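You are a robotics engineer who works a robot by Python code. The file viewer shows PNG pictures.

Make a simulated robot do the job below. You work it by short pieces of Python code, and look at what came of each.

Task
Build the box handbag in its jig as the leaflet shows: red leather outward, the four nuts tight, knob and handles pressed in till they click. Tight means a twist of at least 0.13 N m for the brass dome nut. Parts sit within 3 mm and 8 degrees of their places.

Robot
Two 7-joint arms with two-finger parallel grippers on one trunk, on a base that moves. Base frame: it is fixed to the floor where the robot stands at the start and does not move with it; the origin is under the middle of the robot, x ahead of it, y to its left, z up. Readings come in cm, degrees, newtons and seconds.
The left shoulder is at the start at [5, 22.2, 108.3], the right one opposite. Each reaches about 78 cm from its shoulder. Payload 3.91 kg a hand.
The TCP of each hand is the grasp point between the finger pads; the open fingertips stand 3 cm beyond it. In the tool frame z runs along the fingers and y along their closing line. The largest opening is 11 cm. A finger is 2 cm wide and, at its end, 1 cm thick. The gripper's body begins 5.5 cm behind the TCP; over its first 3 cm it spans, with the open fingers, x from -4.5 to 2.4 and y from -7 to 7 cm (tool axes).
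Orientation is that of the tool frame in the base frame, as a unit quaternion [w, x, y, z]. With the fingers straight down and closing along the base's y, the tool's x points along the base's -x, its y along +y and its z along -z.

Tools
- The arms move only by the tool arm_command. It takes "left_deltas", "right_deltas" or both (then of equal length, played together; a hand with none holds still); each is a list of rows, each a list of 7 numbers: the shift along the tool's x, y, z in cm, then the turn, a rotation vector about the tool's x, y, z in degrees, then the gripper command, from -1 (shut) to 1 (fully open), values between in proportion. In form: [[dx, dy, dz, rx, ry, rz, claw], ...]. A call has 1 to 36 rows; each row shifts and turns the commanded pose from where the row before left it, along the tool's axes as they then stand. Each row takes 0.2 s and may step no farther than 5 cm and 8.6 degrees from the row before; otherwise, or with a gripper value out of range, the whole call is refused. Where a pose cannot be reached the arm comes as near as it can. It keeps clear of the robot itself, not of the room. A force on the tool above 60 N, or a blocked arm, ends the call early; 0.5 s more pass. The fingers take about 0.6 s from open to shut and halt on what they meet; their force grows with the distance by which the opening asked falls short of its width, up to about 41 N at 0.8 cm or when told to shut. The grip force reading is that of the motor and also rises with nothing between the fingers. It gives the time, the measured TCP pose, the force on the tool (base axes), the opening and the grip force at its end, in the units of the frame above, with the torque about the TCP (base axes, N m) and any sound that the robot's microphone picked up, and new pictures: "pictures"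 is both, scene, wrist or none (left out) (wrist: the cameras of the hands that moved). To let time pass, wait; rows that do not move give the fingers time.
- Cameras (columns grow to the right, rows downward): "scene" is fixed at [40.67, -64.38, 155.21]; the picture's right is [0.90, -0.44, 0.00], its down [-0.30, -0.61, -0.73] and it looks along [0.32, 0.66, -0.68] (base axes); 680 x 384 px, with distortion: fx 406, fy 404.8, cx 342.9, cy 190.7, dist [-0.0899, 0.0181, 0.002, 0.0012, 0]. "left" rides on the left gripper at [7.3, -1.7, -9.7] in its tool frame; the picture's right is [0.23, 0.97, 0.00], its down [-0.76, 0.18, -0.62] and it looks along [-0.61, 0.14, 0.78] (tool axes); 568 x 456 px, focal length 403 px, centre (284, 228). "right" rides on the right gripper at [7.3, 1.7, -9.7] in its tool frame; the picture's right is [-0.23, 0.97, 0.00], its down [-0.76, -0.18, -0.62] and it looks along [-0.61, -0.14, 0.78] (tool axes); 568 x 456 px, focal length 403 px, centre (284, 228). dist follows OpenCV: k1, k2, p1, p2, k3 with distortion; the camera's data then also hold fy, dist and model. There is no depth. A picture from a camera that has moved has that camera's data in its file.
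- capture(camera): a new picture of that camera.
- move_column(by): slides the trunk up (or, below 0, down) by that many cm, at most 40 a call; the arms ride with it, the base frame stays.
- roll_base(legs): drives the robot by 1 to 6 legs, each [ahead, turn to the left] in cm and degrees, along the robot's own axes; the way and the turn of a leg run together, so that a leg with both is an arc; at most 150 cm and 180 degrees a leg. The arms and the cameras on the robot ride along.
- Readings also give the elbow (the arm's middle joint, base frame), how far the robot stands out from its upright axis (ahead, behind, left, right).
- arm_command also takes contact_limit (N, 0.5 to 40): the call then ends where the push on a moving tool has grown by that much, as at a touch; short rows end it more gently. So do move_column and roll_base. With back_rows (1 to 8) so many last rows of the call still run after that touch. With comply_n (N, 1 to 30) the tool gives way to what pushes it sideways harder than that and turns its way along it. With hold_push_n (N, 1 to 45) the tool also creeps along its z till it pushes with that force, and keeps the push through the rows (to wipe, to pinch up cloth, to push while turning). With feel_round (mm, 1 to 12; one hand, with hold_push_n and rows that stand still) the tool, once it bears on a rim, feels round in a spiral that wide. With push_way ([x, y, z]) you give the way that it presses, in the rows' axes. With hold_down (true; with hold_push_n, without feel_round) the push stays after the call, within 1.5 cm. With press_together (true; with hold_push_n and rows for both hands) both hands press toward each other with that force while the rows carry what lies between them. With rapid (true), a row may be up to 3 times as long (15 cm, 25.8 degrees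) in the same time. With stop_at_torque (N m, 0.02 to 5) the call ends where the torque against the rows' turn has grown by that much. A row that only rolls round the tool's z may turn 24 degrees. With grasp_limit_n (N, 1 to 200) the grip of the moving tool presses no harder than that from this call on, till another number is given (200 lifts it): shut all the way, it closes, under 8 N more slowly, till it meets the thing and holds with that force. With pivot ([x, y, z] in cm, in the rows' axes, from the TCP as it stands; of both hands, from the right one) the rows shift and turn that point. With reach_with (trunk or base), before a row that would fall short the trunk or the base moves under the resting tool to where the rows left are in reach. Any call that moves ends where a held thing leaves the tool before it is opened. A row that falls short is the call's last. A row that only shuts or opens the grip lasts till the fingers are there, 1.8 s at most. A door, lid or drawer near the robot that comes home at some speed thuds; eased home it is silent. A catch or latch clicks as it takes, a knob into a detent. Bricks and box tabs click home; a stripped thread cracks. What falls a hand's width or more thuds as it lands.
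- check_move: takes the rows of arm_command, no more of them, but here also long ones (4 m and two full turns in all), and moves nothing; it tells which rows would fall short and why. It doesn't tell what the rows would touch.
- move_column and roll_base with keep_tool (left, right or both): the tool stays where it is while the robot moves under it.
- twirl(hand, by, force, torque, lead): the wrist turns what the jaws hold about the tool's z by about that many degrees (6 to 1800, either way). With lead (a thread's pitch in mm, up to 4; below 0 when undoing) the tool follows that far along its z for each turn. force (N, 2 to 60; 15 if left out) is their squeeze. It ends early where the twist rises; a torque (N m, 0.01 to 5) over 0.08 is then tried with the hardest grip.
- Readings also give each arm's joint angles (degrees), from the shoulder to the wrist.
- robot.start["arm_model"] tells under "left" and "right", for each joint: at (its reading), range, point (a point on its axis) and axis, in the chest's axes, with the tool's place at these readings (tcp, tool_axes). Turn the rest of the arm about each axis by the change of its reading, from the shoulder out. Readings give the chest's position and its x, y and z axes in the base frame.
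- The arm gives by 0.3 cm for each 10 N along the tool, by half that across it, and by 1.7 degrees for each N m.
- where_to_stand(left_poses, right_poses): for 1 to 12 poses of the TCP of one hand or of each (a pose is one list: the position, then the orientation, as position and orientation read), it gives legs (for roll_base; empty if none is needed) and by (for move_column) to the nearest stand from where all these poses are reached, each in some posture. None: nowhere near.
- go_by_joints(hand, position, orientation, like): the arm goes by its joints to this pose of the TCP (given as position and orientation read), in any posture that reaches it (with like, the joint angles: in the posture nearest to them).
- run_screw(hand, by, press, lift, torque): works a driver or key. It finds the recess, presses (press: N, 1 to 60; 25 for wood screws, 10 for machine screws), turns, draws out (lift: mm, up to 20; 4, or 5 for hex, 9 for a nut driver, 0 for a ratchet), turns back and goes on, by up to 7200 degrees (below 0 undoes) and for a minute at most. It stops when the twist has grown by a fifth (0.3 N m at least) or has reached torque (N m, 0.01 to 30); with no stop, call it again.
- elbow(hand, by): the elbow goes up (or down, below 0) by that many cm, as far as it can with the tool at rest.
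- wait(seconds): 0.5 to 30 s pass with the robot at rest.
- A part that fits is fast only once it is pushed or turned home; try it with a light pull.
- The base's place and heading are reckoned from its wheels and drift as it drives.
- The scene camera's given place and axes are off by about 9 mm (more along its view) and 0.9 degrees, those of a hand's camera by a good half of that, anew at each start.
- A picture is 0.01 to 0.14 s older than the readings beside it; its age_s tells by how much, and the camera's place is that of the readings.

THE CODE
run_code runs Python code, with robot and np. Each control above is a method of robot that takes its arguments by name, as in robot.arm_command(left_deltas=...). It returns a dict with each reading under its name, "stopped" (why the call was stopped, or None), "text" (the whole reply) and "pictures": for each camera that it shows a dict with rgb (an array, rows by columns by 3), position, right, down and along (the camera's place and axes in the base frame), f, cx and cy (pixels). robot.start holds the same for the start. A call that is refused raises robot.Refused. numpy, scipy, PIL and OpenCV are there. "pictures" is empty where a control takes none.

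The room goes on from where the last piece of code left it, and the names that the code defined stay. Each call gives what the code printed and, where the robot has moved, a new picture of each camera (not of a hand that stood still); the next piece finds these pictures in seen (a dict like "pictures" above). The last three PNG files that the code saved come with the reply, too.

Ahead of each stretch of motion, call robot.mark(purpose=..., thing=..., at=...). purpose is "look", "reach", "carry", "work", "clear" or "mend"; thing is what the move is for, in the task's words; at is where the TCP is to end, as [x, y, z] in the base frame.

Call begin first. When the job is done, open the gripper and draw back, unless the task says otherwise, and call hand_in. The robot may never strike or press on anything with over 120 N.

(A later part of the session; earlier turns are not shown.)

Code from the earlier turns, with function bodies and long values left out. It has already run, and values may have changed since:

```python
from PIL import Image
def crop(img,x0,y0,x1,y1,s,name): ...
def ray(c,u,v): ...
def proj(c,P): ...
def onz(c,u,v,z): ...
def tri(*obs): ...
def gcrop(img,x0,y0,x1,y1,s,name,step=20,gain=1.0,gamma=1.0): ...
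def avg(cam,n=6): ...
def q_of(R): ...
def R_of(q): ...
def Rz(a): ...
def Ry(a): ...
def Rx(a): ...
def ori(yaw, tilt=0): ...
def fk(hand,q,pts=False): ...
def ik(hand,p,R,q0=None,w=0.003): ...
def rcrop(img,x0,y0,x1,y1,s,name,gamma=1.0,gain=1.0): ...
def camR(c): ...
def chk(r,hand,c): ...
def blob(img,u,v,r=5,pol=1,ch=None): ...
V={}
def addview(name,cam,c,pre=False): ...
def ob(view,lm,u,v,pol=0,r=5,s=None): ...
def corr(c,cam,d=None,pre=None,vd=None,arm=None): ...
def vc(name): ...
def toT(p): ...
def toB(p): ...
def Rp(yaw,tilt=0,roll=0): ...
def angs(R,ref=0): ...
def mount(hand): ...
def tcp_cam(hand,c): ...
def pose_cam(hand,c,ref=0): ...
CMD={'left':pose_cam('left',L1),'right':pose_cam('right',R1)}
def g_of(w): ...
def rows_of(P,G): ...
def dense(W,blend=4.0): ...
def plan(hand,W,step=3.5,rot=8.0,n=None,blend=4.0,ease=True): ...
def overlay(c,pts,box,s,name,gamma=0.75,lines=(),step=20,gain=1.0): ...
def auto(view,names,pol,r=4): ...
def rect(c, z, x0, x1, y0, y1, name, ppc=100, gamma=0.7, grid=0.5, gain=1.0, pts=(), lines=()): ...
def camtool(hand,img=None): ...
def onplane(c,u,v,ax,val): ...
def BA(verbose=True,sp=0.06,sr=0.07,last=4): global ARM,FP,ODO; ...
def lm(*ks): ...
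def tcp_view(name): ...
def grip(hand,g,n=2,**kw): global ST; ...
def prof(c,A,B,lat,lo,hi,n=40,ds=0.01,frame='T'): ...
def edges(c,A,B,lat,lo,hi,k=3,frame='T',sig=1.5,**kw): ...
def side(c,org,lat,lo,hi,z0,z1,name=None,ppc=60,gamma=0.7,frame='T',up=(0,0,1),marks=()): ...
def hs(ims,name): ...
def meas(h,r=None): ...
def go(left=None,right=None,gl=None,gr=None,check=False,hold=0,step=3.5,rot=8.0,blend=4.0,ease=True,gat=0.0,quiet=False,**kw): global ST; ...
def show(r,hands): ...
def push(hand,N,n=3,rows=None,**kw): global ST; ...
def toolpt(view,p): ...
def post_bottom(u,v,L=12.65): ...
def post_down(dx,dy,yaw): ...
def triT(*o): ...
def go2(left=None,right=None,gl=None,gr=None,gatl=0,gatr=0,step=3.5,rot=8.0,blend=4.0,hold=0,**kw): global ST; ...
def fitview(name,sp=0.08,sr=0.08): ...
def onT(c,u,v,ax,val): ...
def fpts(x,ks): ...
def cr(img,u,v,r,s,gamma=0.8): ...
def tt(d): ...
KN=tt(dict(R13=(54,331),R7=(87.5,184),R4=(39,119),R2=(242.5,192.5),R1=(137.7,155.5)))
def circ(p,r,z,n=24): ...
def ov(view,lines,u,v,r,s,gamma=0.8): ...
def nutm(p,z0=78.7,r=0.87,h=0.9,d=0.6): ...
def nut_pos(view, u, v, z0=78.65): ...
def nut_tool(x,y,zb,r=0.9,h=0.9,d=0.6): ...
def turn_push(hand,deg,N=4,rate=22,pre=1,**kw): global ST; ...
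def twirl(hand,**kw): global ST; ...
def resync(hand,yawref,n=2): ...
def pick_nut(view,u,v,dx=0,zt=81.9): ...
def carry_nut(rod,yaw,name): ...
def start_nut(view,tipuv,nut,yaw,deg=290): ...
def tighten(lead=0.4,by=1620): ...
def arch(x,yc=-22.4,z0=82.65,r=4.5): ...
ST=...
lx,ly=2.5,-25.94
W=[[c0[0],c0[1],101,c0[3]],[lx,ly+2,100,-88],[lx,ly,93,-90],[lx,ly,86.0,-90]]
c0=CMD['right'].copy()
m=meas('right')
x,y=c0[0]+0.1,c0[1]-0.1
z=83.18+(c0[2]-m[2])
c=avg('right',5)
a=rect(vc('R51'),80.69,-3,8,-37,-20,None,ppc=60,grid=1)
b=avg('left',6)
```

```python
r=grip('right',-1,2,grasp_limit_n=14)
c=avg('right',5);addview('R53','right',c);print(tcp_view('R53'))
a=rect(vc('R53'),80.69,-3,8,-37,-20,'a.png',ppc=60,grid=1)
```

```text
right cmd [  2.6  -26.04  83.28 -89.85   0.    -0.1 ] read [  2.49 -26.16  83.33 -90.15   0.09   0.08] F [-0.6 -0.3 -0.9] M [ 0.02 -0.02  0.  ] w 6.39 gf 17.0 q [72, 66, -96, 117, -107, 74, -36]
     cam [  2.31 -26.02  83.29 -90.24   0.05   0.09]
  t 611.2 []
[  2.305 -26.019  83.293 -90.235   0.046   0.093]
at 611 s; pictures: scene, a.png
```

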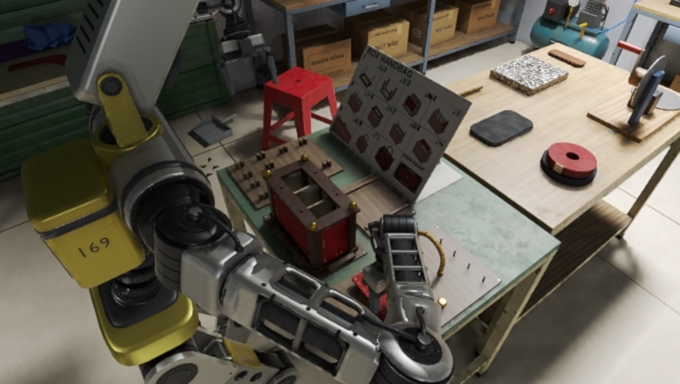

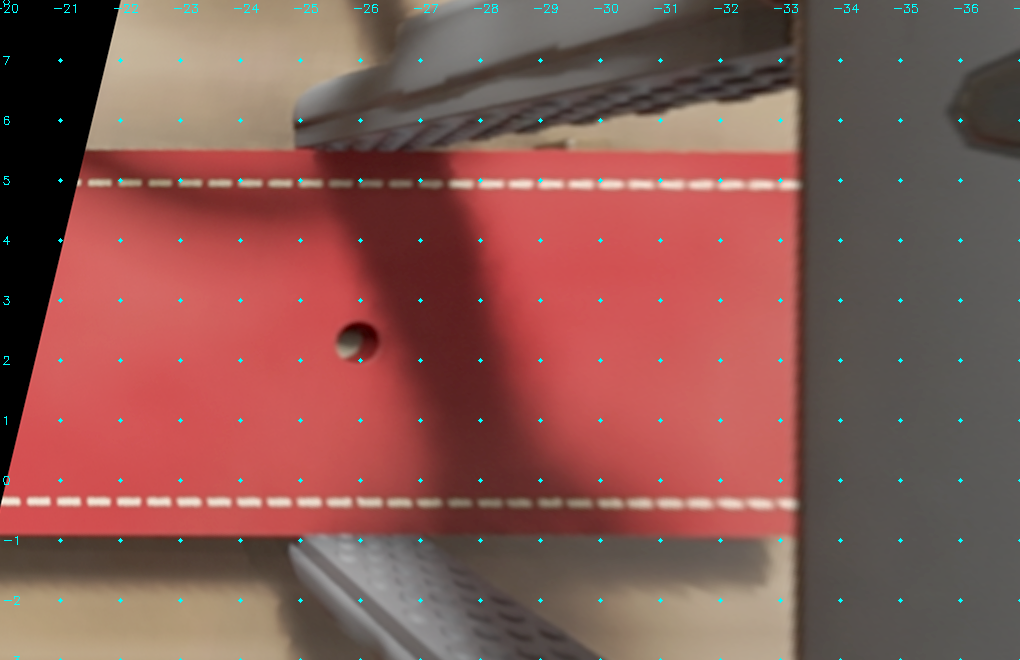

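```python
c0=CMD['right'].copy()
W=[[c0[0],c0[1],100.5,-89.85,0,-0.1],[0.05,0.2,100.5,-90.1,0,-0.1],[0.05,0.2,97.6,-90.1,0,-0.1]]
P=go(right=W,check=True,blend=[5,1.5],step=2.8)
robot.mark(purpose='carry',thing='lid',at=toB([0.02,0.25,95.9]).round(1).tolist())
r=go(right=W,blend=[5,1.5],step=2.8)
c=avg('right',6);addview('R54','right',c);t=tcp_view('R54');print(t)
rect(vc('R54'),92.8,-7,7,-12,8,'a.png',ppc=55,grid=1)
b=avg('left',6);addview('L40','left',b);gcrop(b['rgb'],150,170,310,300,7,'b.png',step=10,gamma=0.8)
```

```text
rows 18 every row is in reach
right cmd [  0.05   0.2   97.6  -90.1    0.    -0.1 ] read [  0.1    0.14  97.69 -90.23  -0.01  -0.16] F [-0.3 -0.1 -0.1] M [-0.02  0.    0.  ] w 6.48 gf 10.9 q [92, 19, -88, 113, -87, 91, 4]
     cam [ -0.02   0.23  97.66 -90.22   0.    -0.27]
  t 615.3 []
[ -0.019   0.229  97.659 -90.221   0.004  -0.267]
at 615 s; pictures: scene, right, a.png, b.png
```

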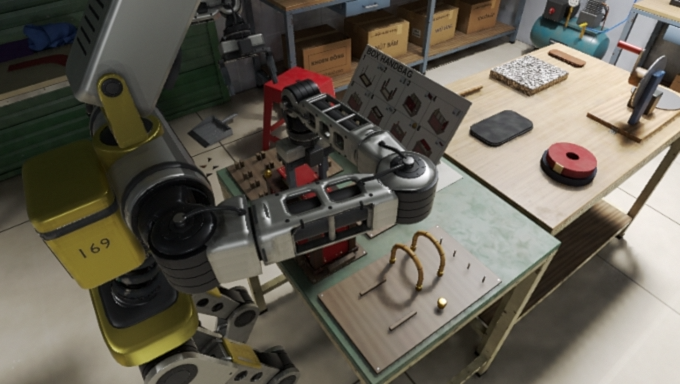

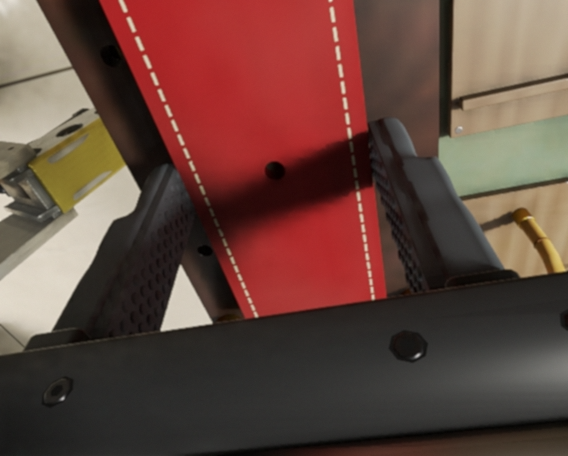

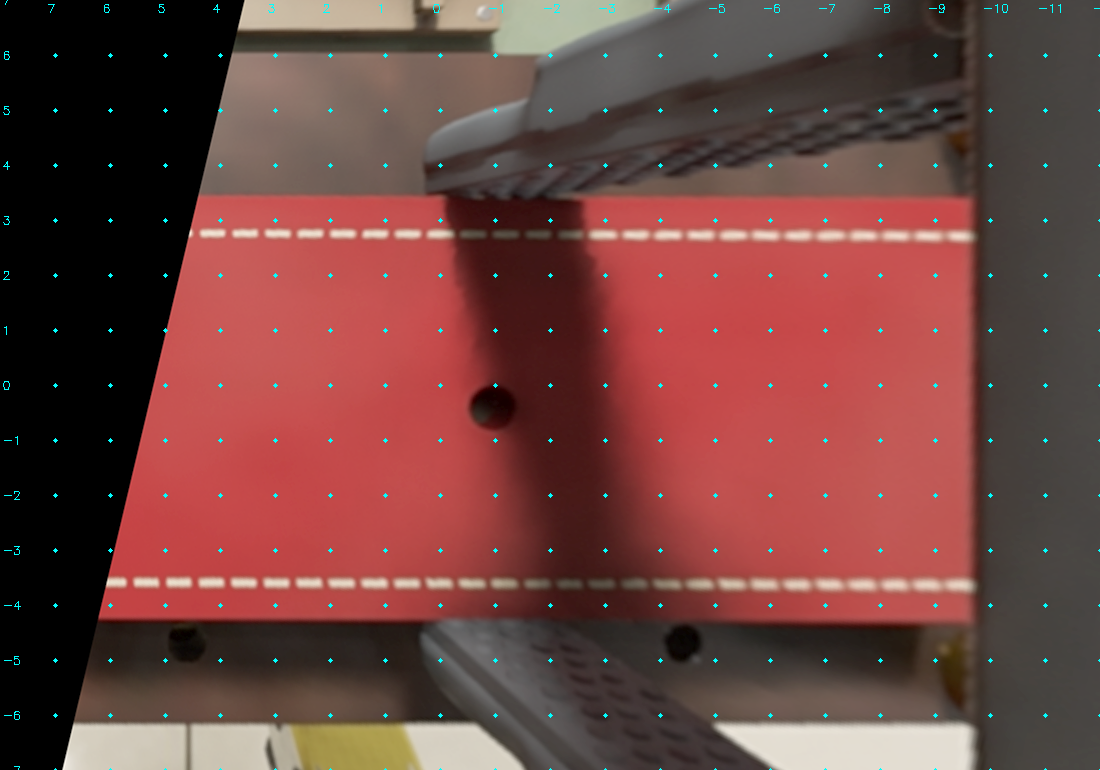

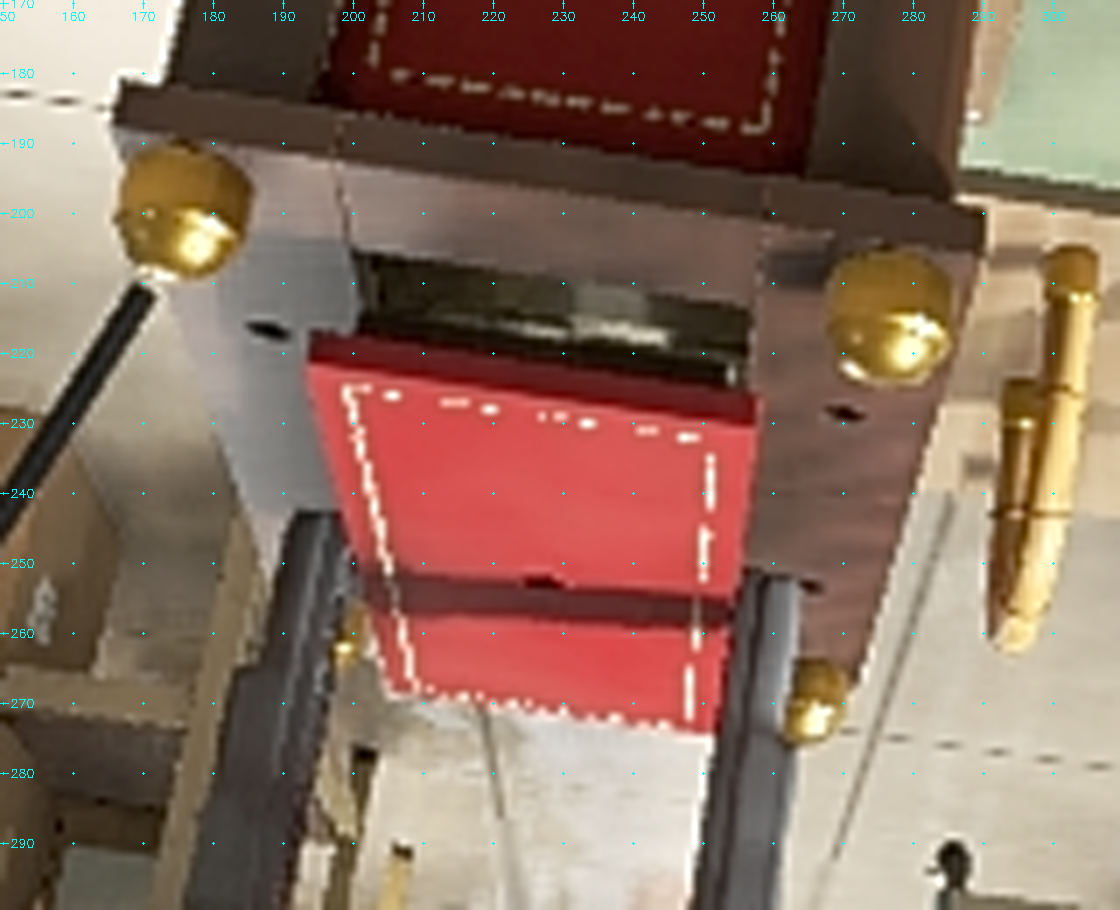

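```python
c=vc('R54');img=V['R54']['c']['rgb']
h=blob(img,275,170,13,-1,ch=0);print(h)
zl=t[2]-(83.29-80.69)
ph=toT(onz(c,*h,zl));print('lid hole',ph)
for x in(-6.13,6.05): print(x,[edges(c,[x,y,92.8],[x,y-1,92.8],[1,0,0],-0.3,0.3,k=1) for y in ((5,3,-4,-7) if x<0 else (3,1,-0.5))])
for x in(-2.75,2.6): print(x,[edges(c,[x,y,zl],[x,y-1.5,zl],[1,0,0],-0.35,0.35,k=2) for y in (4,2,-3,-5.5)])
hs([rect(c,92.8,-5.5,-3.8,yy-1,yy+1,None,ppc=200,grid=0.25,gamma=0.4) for yy in(4.6,-4.4)]+[rect(c,zl,-0.9,0.8,-0.6,1.4,None,ppc=200,grid=0.25,gamma=0.5)],'a.png')
```

```text
(276.21646169069834, 171.9019296013571)
lid hole [ 0.023  0.257 95.059]
-6.13 [[(-0.03, -22.6)], [(-0.04, -11.0)], [(-0.13, 1.6)], [(-0.03, -19.4)]]
6.05 [[(0.0, -12.3)], [(0.0, -10.0)], [(-0.04, 5.9)]]
-2.75 [[(-0.01, 20.5), (0.11, -20.7)], [(-0.02, 18.0), (0.11, -17.9)], [(-0.04, 15.8), (0.1, -15.2)], [(-0.05, 15.0), (0.09, -14.9)]]
2.6 [[(-0.01, 22.5), (0.1, -22.6)], [(-0.02, 16.6), (0.09, -17.2)], [(-0.05, 18.7), (0.08, -18.7)], [(-0.06, 17.6), (0.07, -18.0)]]
at 615 s; pictures: a.png
```

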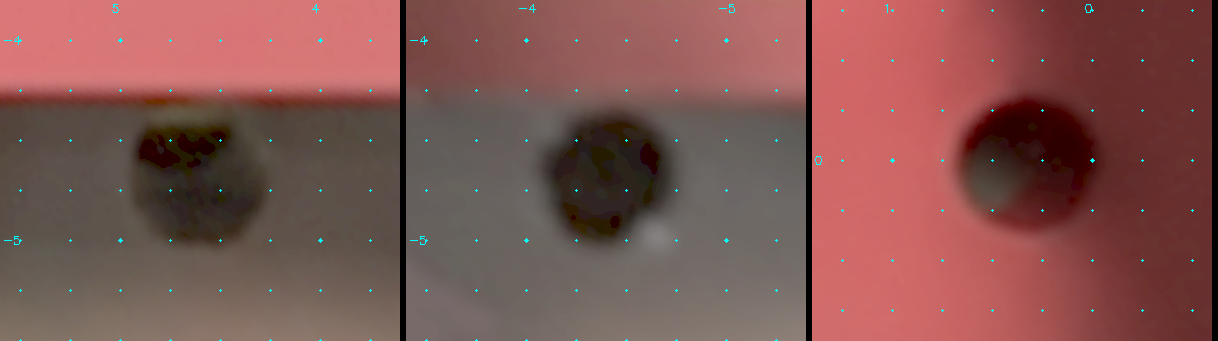

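```python
c0=CMD['right'].copy();x,y=c0[0]-0.02,c0[1]-0.2
r=go(right=[[x,y,96.8,-89.9,0,0.05],[x,y,95.3,-89.9,0,0.05]],step=0.3,blend=0.15,contact_limit=2.5)
c=avg('right',6);addview('R55','right',c);t=tcp_view('R55');print(t)
rect(vc('R55'),92.8,-7,7,-12,8,'a.png',ppc=55,grid=1)
b=avg('left',6);addview('L41','left',b);gcrop(b['rgb'],150,170,310,300,7,'b.png',step=10,gamma=0.8)
```

```text
right cmd [  0.03   0.    96.52 -89.9    0.     0.05] read [  0.09  -0.1   96.6  -90.15  -0.     0.  ] F [1.2 0.2 0.8] M [ 0.03  0.04 -0.01] w 6.48 gf 11.0 q [91, 20, -90, 113, -89, 90, 4]
     cam [ -0.09  -0.14  96.48 -90.29  -0.03   0.01]
  t 617.2 ["stopped in row 7 (right hand): the force on the tool changed by as much as was asked; the commanded pose now lies on the row's line, as far along as the tool got"]
[ -0.085  -0.143  96.476 -90.294  -0.029   0.014]
at 617 s; pictures: scene, right, a.png, b.png
```

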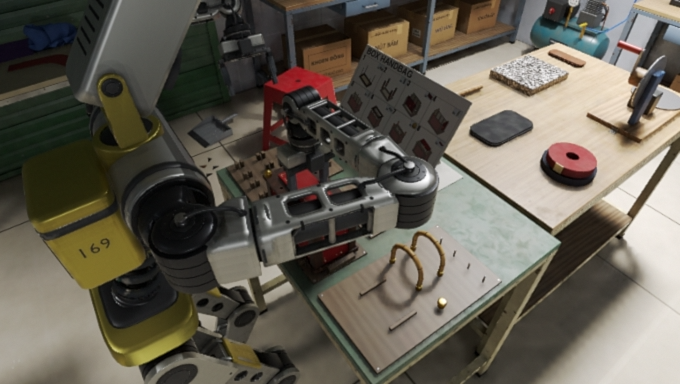

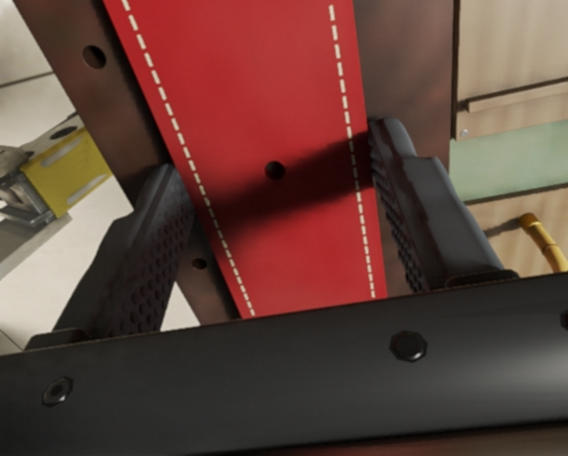

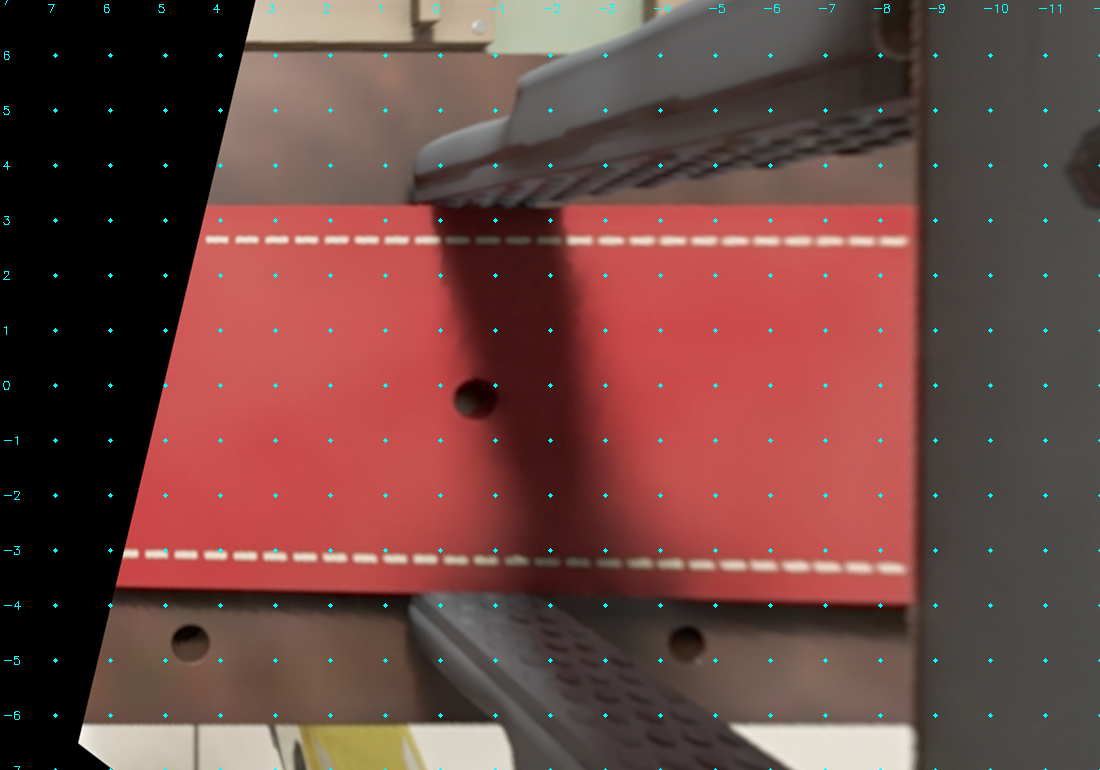

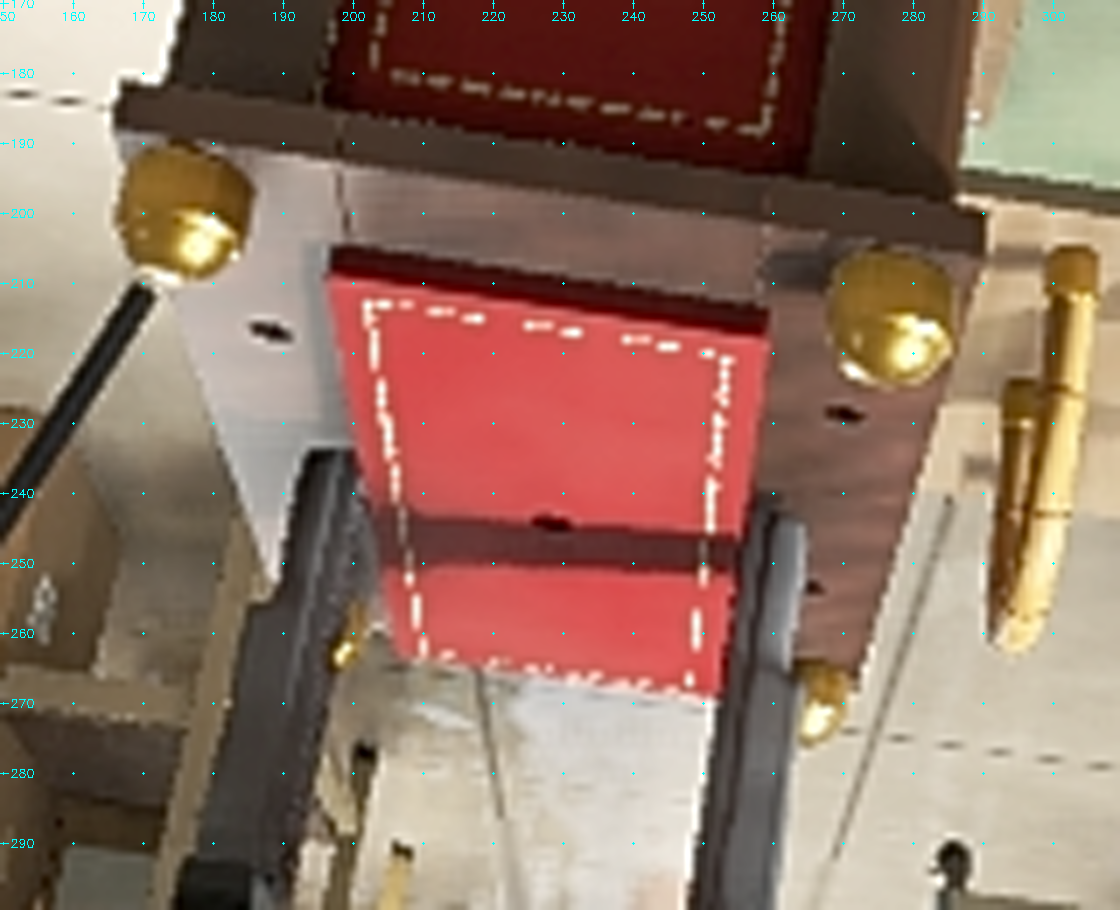

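```python
cR=vc('R55');img=V['R55']['c']['rgb']
hs([rect(cR,92.8,-5.5,-3.8,yy-1,yy+1,None,ppc=200,grid=0.25,gamma=0.4) for yy in(4.6,-4.4)]+[rect(cR,93.88,-0.9,0.8,-1,1,None,ppc=200,grid=0.25,gamma=0.5)],'a.png')
for x in(-6.13,6.05): print(x,[edges(cR,[x,y,92.8],[x,y-1,92.8],[1,0,0],-0.3,0.3,k=1) for y in ((5.5,3,-4,-7) if x<0 else (3,1,0.0))])
for x in(-2.75,2.6): print(x,[edges(cR,[x,y,93.88],[x,y-1.5,93.88],[1,0,0],-0.35,0.35,k=2) for y in (4,2,-3,-5.5)])
for k in ['L40','L41']:
    cL=vc(k);im=V[k]['c']['rgb']
    hh=[blob(im,u,v,4,-1) for u,v in [(188,216.5),(269.7,228.5),(264.7,253.2)]]
    print(k,hh,[toT(onz(cL,u,v,92.8)).round(2) for u,v in hh])
hs([side(vc('L40'),[0,8.6,0],[1,0,0],-4,4,92,96,None,ppc=80,gamma=0.45),side(vc('L41'),[0,8.6,0],[1,0,0],-4,4,92,96,None,ppc=80,gamma=0.45)],'b.png')
```

```text
-6.13 [[(-0.04, -27.1)], [(-0.05, -13.4)], [(0.12, 0.8)], [(-0.05, -20.5)]]
6.05 [[(0.2, 29.0)], [(0.2, 15.7)], [(0.2, 21.7)]]
-2.75 [[(0.0, 20.6), (0.12, -20.5)], [(-0.04, 18.5), (0.08, -18.5)], [(-0.15, 14.7), (-0.01, -14.3)], [(-0.2, 15.4), (-0.05, -15.4)]]
2.6 [[(-0.07, 22.0), (0.04, -22.2)], [(-0.07, 20.9), (0.04, -22.0)], [(-0.09, 19.4), (0.03, -19.2)], [(-0.1, 17.9), (0.03, -18.3)]]
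L40 [(187.91462988826817, 216.71211592178773), (270.1126142595978, 228.57623400365634), (264.9317812669193, 253.19382782891176)] [array([-4.67,  4.26, 92.8 ]), array([ 4.63,  4.26, 92.8 ]), array([ 4.61, -4.78, 92.8 ])]
L41 [(188.1123016332677, 216.8905363141434), (269.91972831120717, 228.60975609756102), (265.70668485675304, 253.568894952251)] [array([-4.66,  4.24, 92.8 ]), array([ 4.6 ,  4.27, 92.8 ]), array([ 4.71, -4.85, 92.8 ])]
at 617 s; pictures: a.png, b.png
```

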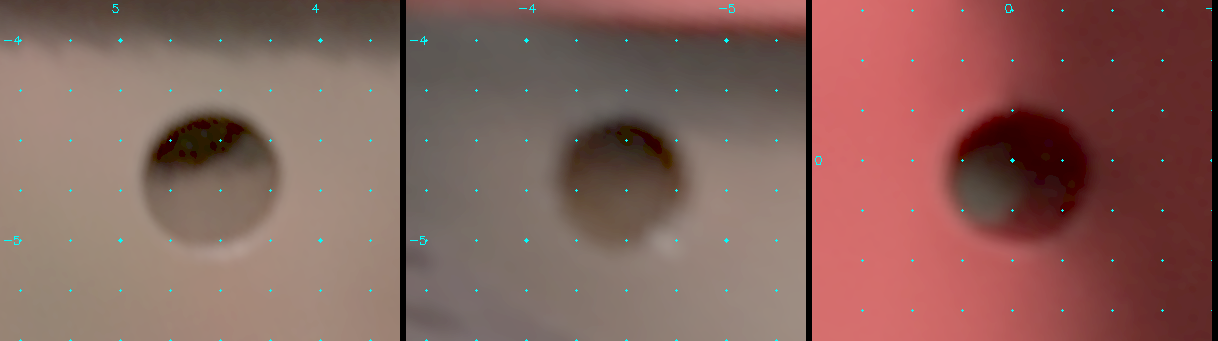

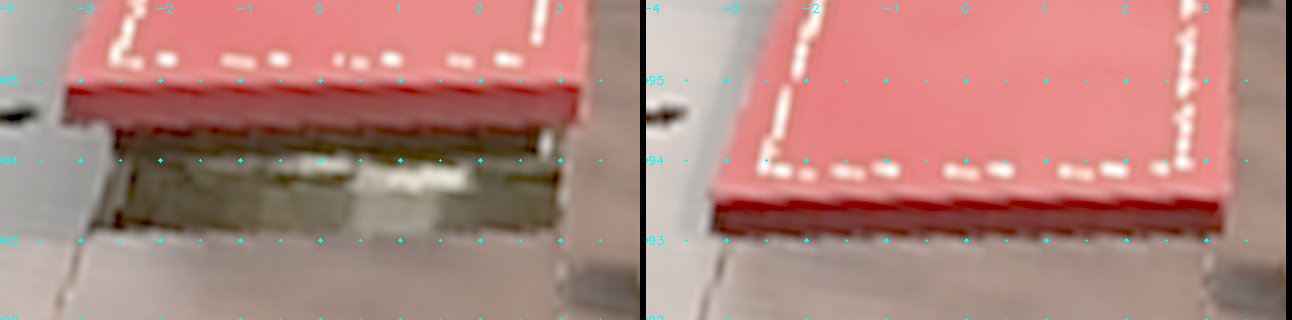

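```python
c0=CMD['right'].copy();x,y=c0[0]+0.01,c0[1]+0.13
r=go(right=[[x,y,c0[2],-89.75,0,0.05],[x,y,95.4,-89.75,0,0.05]],step=0.13,blend=0.02,contact_limit=3.5,ease=False)
c=avg('right',6);addview('R56','right',c);t=tcp_view('R56');print(t)
rect(vc('R56'),92.8,-7,7,-12,8,'a.png',ppc=55,grid=1)
b=avg('left',6);addview('L42','left',b);gcrop(b['rgb'],150,170,310,300,7,'b.png',step=10,gamma=0.8)
```

```text
right cmd [  0.04   0.13  96.1  -89.75   0.     0.05] read [  0.13  -0.01  96.1  -90.15  -0.08   0.09] F [1.  0.1 0.6] M [ 0.1  -0.01 -0.01] w 6.48 gf 10.8 q [90, 20, -90, 113, -90, 90, 4]
     cam [  0.06   0.07  96.09 -90.3   -0.12   0.07]
  t 619.0 ["stopped in row 6 (right hand): the force on the tool changed by as much as was asked; the commanded pose now lies on the row's line, as far along as the tool got"]
[  0.062   0.065  96.093 -90.299  -0.118   0.071]
at 619 s; pictures: scene, right, a.png, b.png
```

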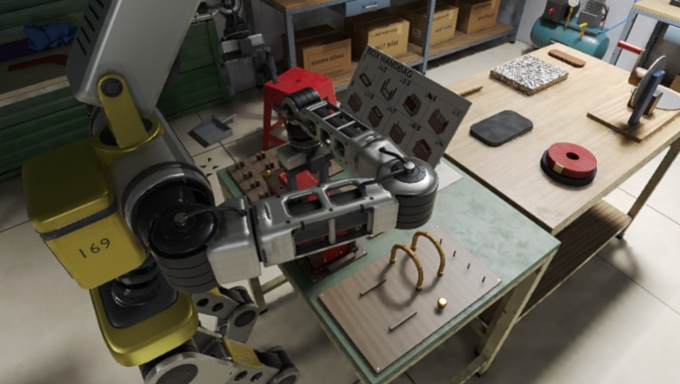

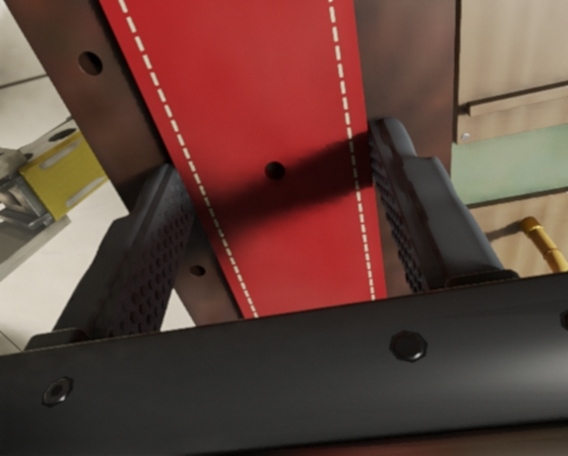

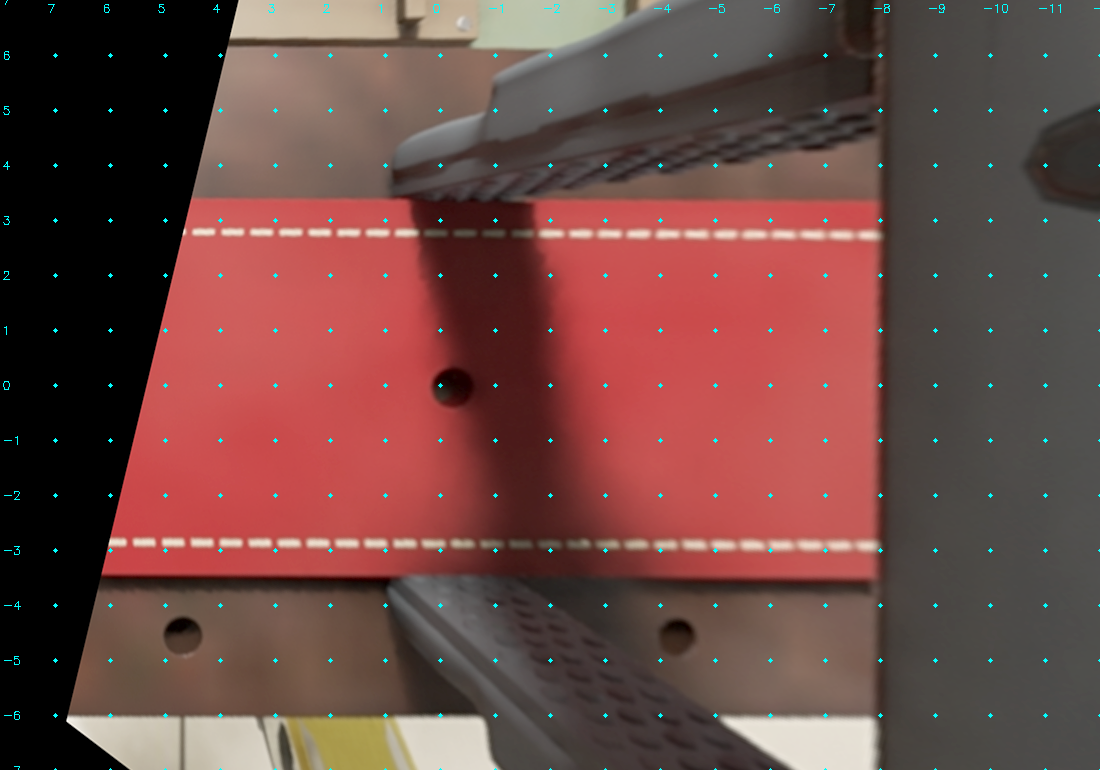

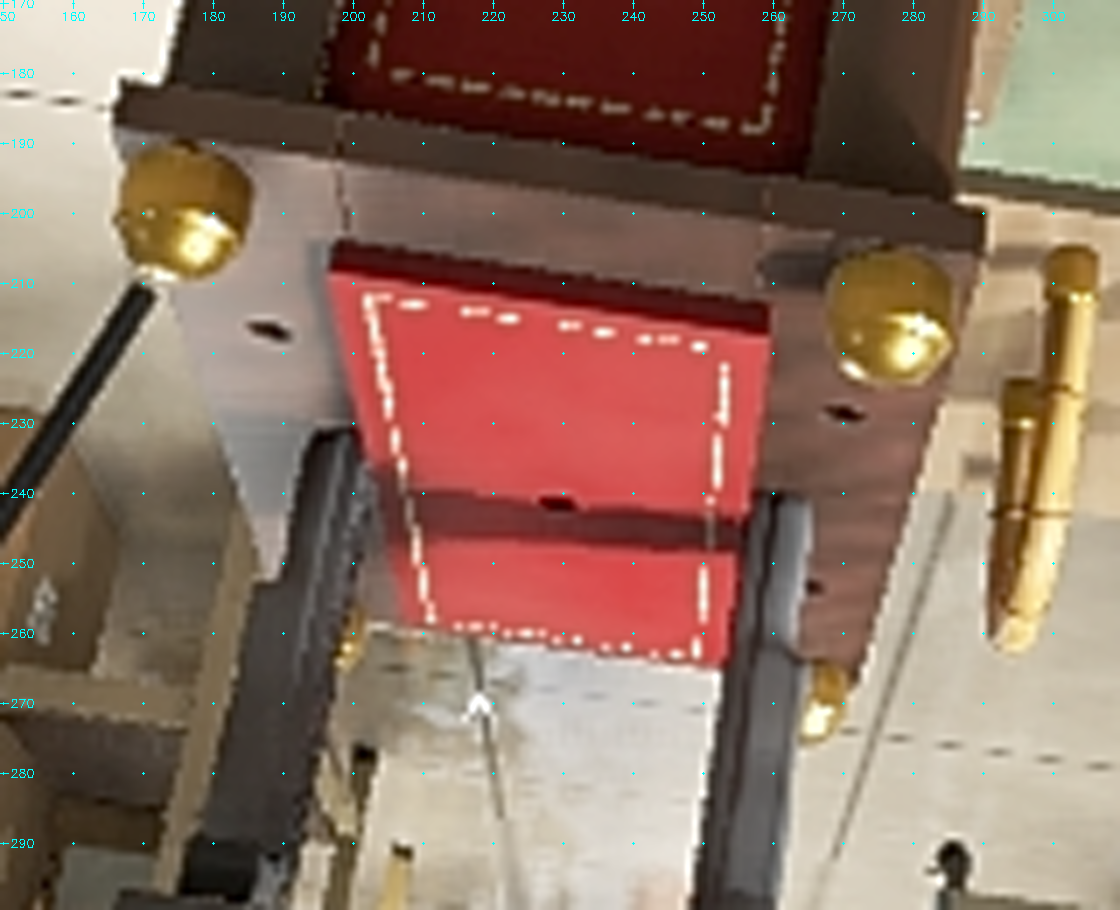

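```python
r=push('right',5,4)
c=avg('right',6);addview('R57','right',c);t=tcp_view('R57');print(t)
b=avg('left',6);addview('L43','left',b)
hs([side(vc(k),[0,8.6,0],[1,0,0],-4,4,92,95,None,ppc=70,gamma=0.45) for k in('L42','L43')],'b.png')
for k in ['R54','R55','R56','R57']: print(k,blob(V[k]['c']['rgb'],275,170,13,-1,ch=0))
```

```text
right cmd [  0.09   0.04  96.09 -90.24  -0.09   0.07] read [  0.13  -0.01  96.1  -90.15  -0.08   0.09] F [ 0.4 -0.9  4.6] M [0.07 0.   0.05] w 6.48 gf 10.6 q [90, 20, -90, 113, -90, 90, 4]
     cam [  0.06   0.07  96.09 -90.29  -0.09   0.07]
  t 620.0 []
  moved [ 0.    0.   -0.    0.    0.02 -0.  ]
[  0.063   0.071  96.086 -90.294  -0.094   0.065]
R54 (276.21646169069834, 171.9019296013571)
R55 (276.3683560934825, 171.91053867898236)
R56 (276.41606819641504, 172.30700064226073)
R57 (276.25243548111433, 171.99504358229362)
at 620 s; pictures: scene, b.png
```

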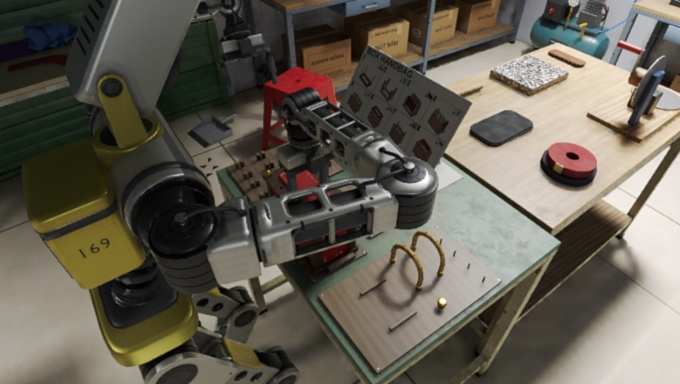

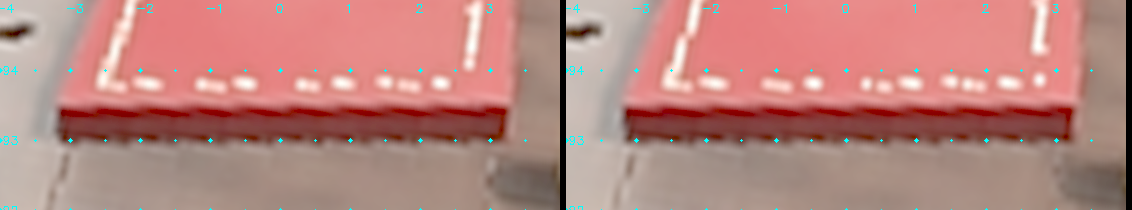

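```python
b=avg('left',16);addview('L43','left',b)
for k in ['L40','L43']:
    c=vc(k);print(k,toT(c['position']).round(2))
    print(edges(c,[-2,0,92.8],[0,0,92.8],[0,1,0],5.5,13.5,k=6),edges(c,[0,0,92.8],[2,0,92.8],[0,1,0],5.5,13.5,k=6))
hs([rect(vc(k),92.8,-7,7,2,14,None,ppc=50,grid=1,gamma=0.5) for k in ['L40','L43']],'a.png')
c=vc('R57')
print([edges(c,[x,2.5,92.8],[x,4,92.8],[1,0,0],-0.8,0.8,k=3) for x in(-3.5,3.4)])
hs([cr(c['rgb'],135,90,40,8,0.5),cr(c['rgb'],225,280,40,8,0.5)],'b.png')
```

```text
L40 [  3.57  46.65 109.82]
[(5.65, 3.6), (6.05, -3.2), (7.98, 2.9), (10.87, -3.2), (12.41, -2.5), (13.47, 2.2)] [(5.95, 4.2), (6.62, -3.3), (10.94, -2.6), (12.39, -2.2), (12.67, 0.7), (13.47, 2.3)]
L43 [  3.55  46.64 109.82]
[(6.05, 2.8), (6.38, -2.7), (6.97, -5.4), (8.24, 3.6), (10.89, -2.8), (12.43, -2.2)] [(6.03, 4.6), (6.37, -4.6), (6.97, -5.7), (8.24, 3.5), (10.93, -2.9), (13.47, 2.3)]
[[(0.04, 16.6), (0.57, 20.4), (0.71, -20.1)], [(-0.67, 21.9), (-0.56, -21.9), (0.0, -10.2)]]
at 620 s; pictures: a.png, b.png
```

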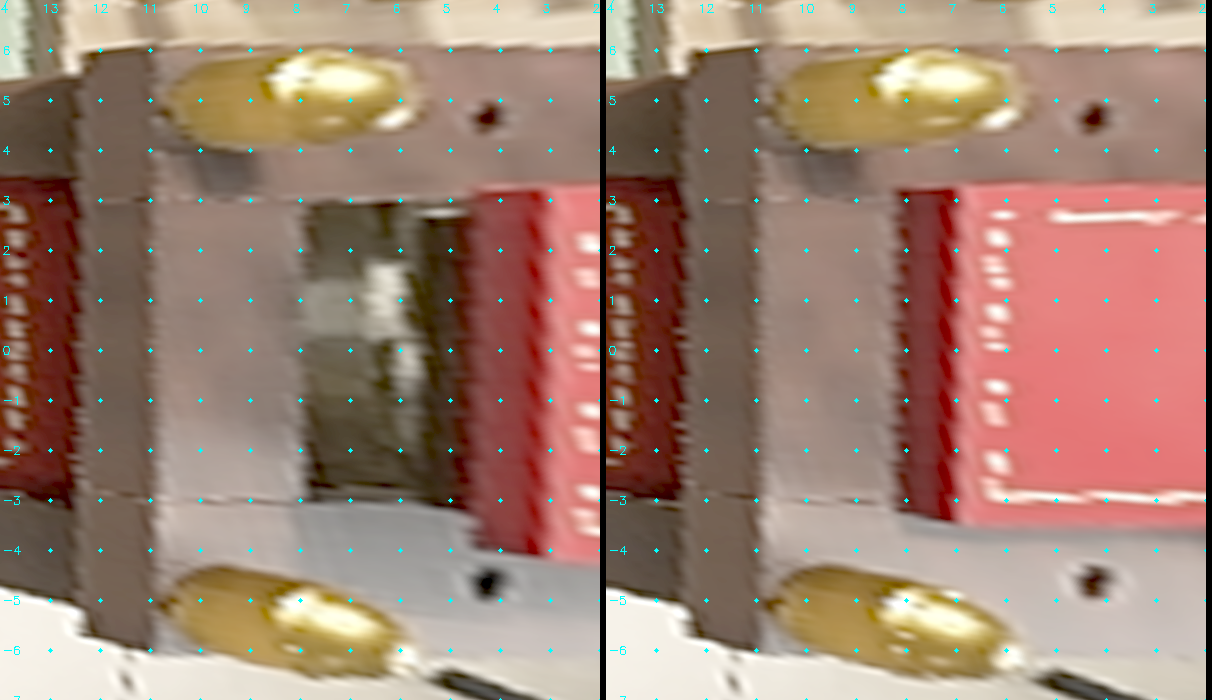

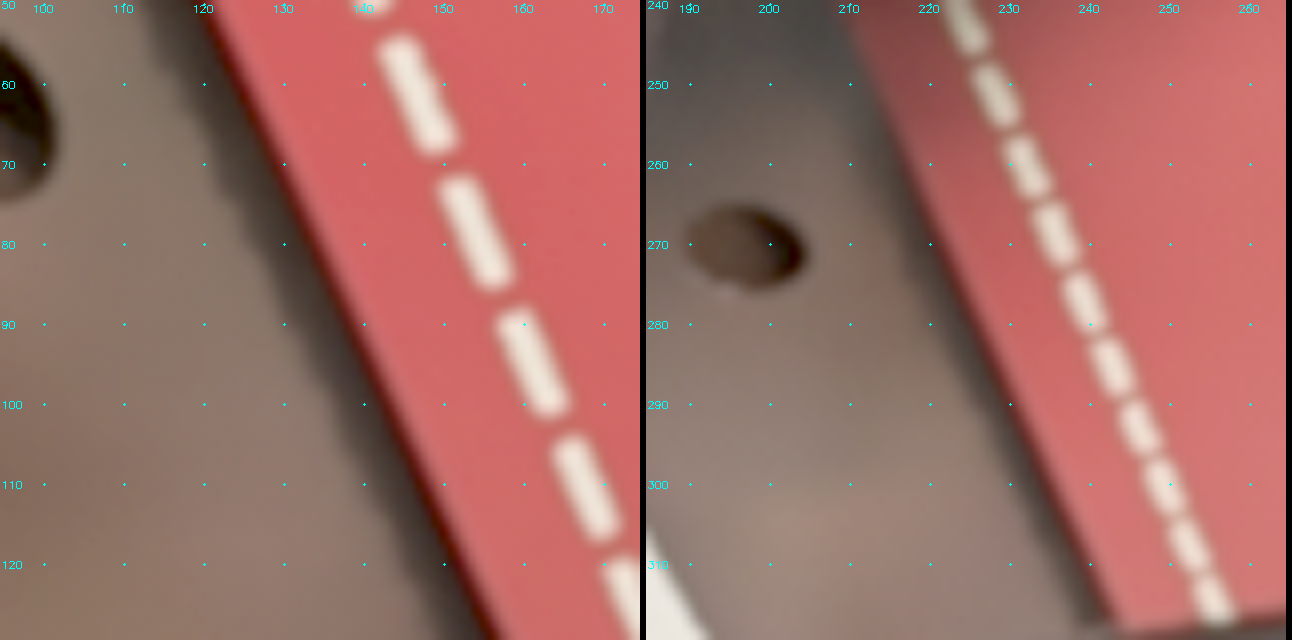

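```python
print(KN)
kp=np.array([11.49,-32.89,79.6]);ims=[];nm=[]
for k in V:
    c=vc(k);P=toB(kp)
    d=(P-c['position'])@c['along']
    if d<1 or d>45: continue
    u,v=proj(c,P)[0];h,w=c['rgb'].shape[:2]
    if 25<u<w-25 and 25<v<h-25 and v<340-u*0.13:
        cp=toT(c['position']);los=kp-cp;los/=np.linalg.norm(los);lat=np.cross(los,[0,0,1]);lat/=np.linalg.norm(lat)
        up=np.cross(lat,los)
        ims.append(side(c,kp,lat,-2,2,-2,2,None,ppc=60,up=up));nm.append((k,round(d,1),round(np.degrees(np.arcsin(-los[2])))))
print(nm)
rows=[np.hstack(ims[i:i+5]+[np.zeros_like(ims[0])]*(5-len(ims[i:i+5]))) for i in range(0,len(ims),5)]
Image.fromarray(np.vstack(rows)).save('a.png')
```

```text
(array([ 11.49, -32.89,  80.33]), [0.02, 0.03, 0.08, 0.17, 0.11])
[('R2', np.float64(44.7), 56), ('R3', np.float64(26.0), 60), ('R7', np.float64(24.2), 51), ('R11', np.float64(26.7), 46), ('R13', np.float64(34.7), 32), ('R4', np.float64(21.6), 53), ('R50', np.float64(19.5), 45), ('R51', np.float64(17.5), 40), ('R52', np.float64(17.5), 40), ('R53', np.float64(17.5), 40)]
at 620 s; pictures: a.png
```

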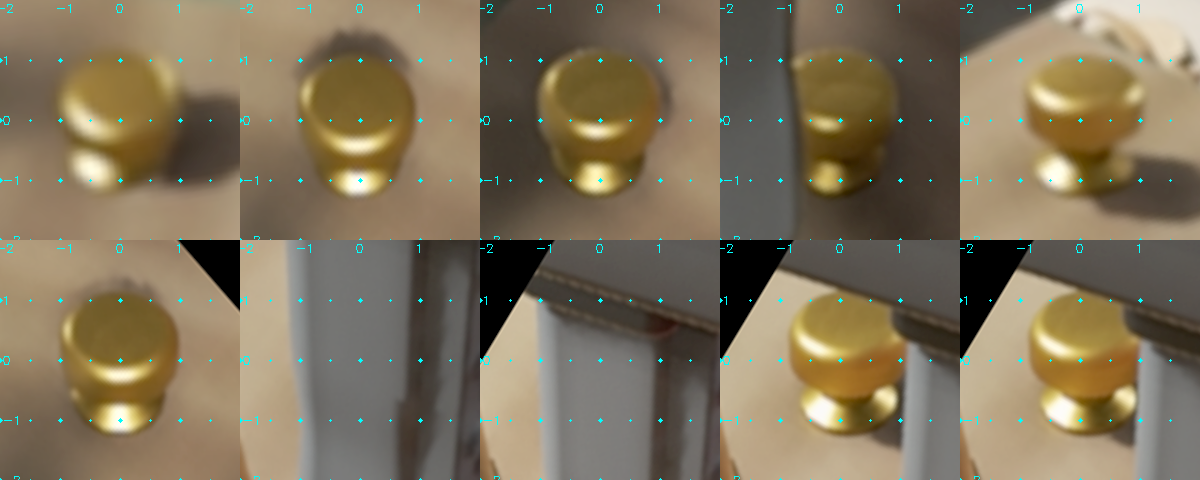

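```python
c0=CMD['right'].copy();kx,ky=11.49,-32.89
robot.mark(purpose='clear',thing='lid',at=toB([c0[0],c0[1],100]).round(1).tolist())
r=grip('right',g_of(7.9),2,grasp_limit_n=200)
W=[[c0[0],c0[1],100.5,-90],[kx,ky+1,98,-90],[kx,ky,92,-90],[kx,ky,85.6,-90]]
P=go(right=W,check=True,blend=[2,3,1])
robot.mark(purpose='reach',thing='knob',at=toB([kx,ky,82.25]).round(1).tolist())
r=go(right=W,blend=[2,3,1],gr=g_of(3.8),gat=0.3)
c=avg('right');addview('R58','right',c);print(tcp_view('R58'))
def knobm(p,z0=78.65): return [circ(p,0.8,z0+0.05),circ(p,1.0,z0+1.0),circ(p,1.0,z0+1.55),circ(p,0.78,z0+1.75)]
u,v=proj(vc('R58'),toB([kx,ky,79.6]))[0]
a=ov('R58',knobm([kx,ky]),u,v,50,7);Image.fromarray(a).save('a.png')
b=avg('left',8);addview('L44','left',b);gcrop(b['rgb'],150,170,310,300,7,'b.png',step=10,gamma=0.8)
```

```text
right cmd [  0.09   0.04  96.09 -90.24  -0.09   0.07] read [  0.12  -0.01  96.1  -90.15  -0.08   0.09] F [ 0.1 -0.3  1.3] M [-0.02  0.02 -0.04] w 7.88 gf 0.1 q [90, 20, -90, 113, -90, 90, 4]
     cam [  0.05   0.07  96.09 -90.31  -0.08   0.08]
  t 621.1 []
rows 16 every row is in reach
right cmd [ 11.49 -32.89  85.6  -90.     0.     0.  ] read [ 11.74 -32.83  85.47 -89.59   0.25   0.06] F [-0.7  0.1 -0.5] M [ 0.01 -0.01 -0.01] w 3.82 gf 0.0 q [76, 62, -91, 93, -98, 77, -58]
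     cam [ 11.49 -32.87  85.48 -89.82   0.37   0.01]
  t 624.7 []
[ 11.49  -32.872  85.477 -89.817   0.369   0.01 ]
at 625 s; pictures: scene, right, a.png, b.png
```

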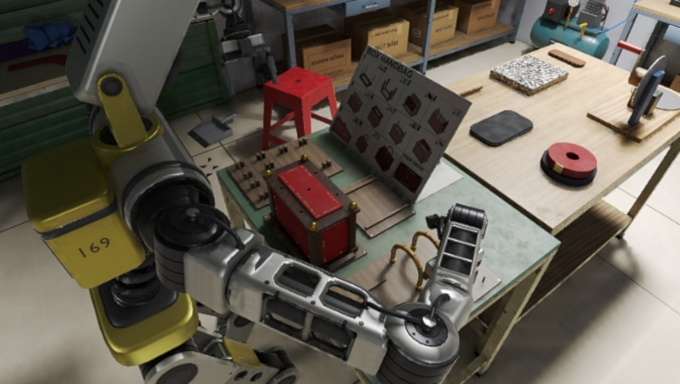

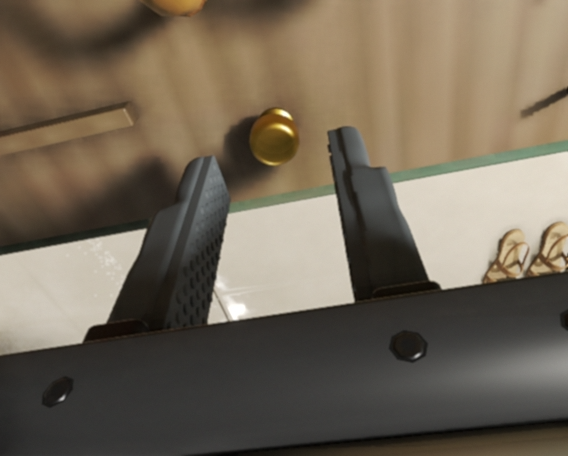

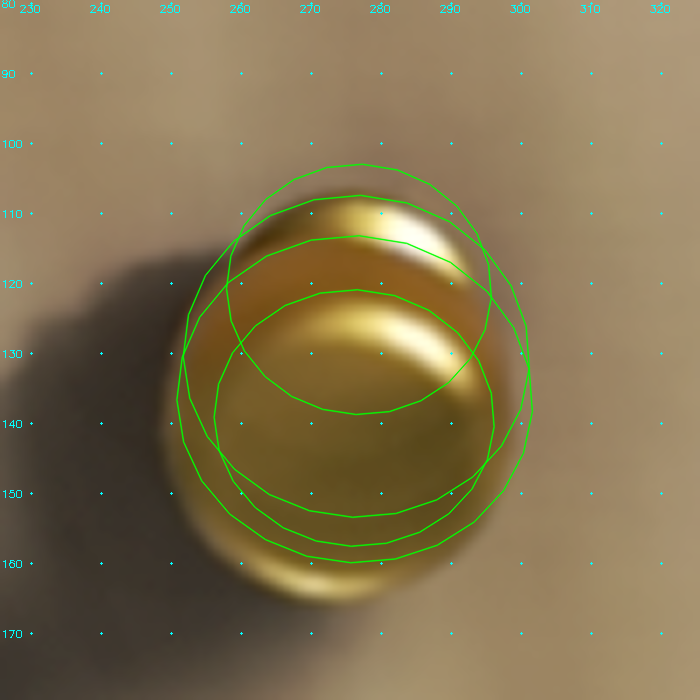

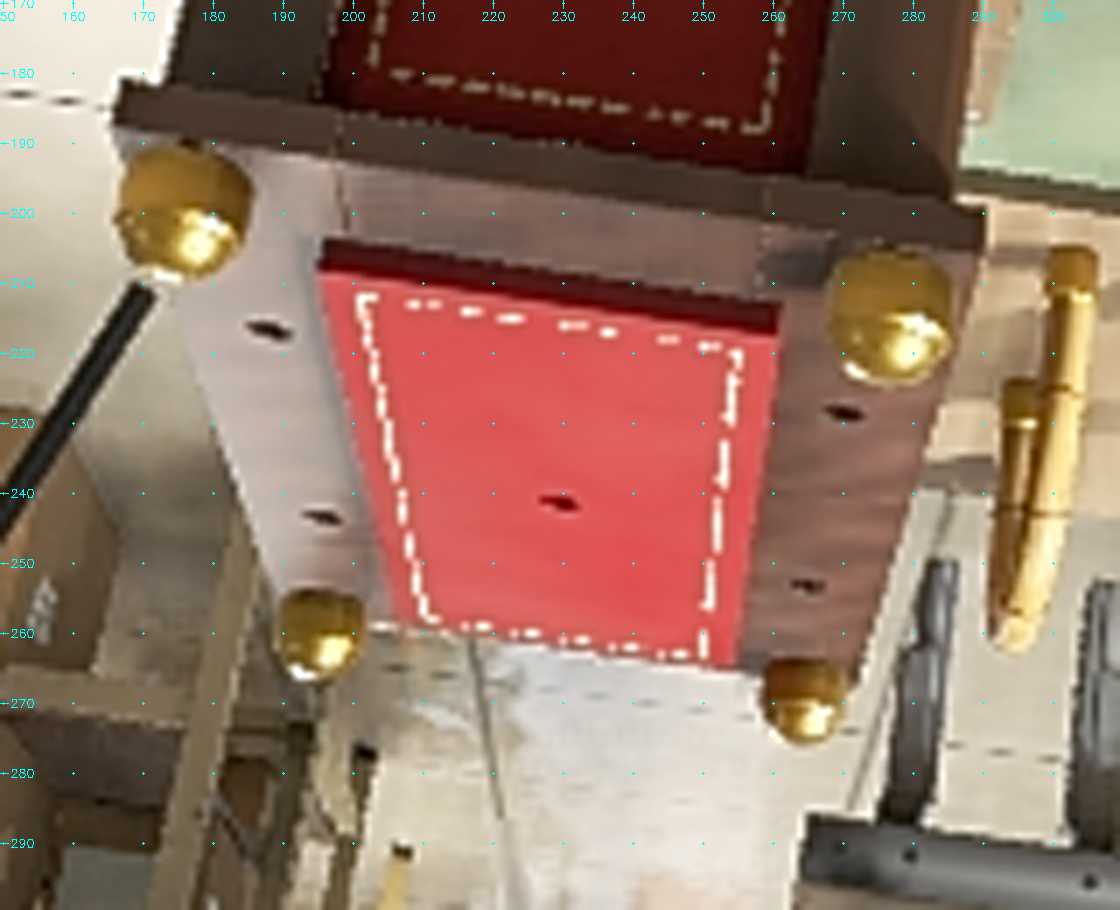

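```python
c=vc('R58');t=tcp_view('R58')
p0=toT(onz(c,276.6,131.5,79.7));p1=toT(onz(c,273.9,136.5,79.7));kp=np.array([kx,ky])+(p1-p0)[:2];print(kp)
a=ov('R58',knobm(kp),u,v,50,7);Image.fromarray(a).save('a.png')
c0=CMD['right'].copy();d=kp-t[:2];m=meas('right');z=82.22+(c0[2]-m[2])
x,y=c0[0]+d[0],c0[1]+d[1]
r=go(right=[[x,y,83.8,-90.1,-0.25,0],[x,y,z,-90.1,-0.25,0]],step=1.2,blend=0.5,contact_limit=5)
c=avg('right',3);addview('R59','right',c);t=tcp_view('R59');print(t)
u,v=proj(vc('R59'),toB([kp[0],kp[1],79.6]))[0]
a=ov('R59',knobm(kp)+[circ(t,0.02,80.4)],u,v,50,7);Image.fromarray(a).save('b.png')
```

```text
[ 11.331 -33.078]
right cmd [ 11.33 -33.1   82.35 -90.1   -0.25   0.  ] read [ 11.57 -32.98  82.18 -89.66  -0.41  -0.05] F [0.  0.1 0.4] M [-0.04 -0.02  0.04] w 3.82 gf 0.1 q [75, 61, -95, 90, -98, 72, -59]
     cam [ 11.5  -33.02  82.11 -89.73  -0.32  -0.08]
  t 626.4 []
[ 11.497 -33.022  82.111 -89.732  -0.323  -0.083]
at 626 s; pictures: scene, right, a.png, b.png
```

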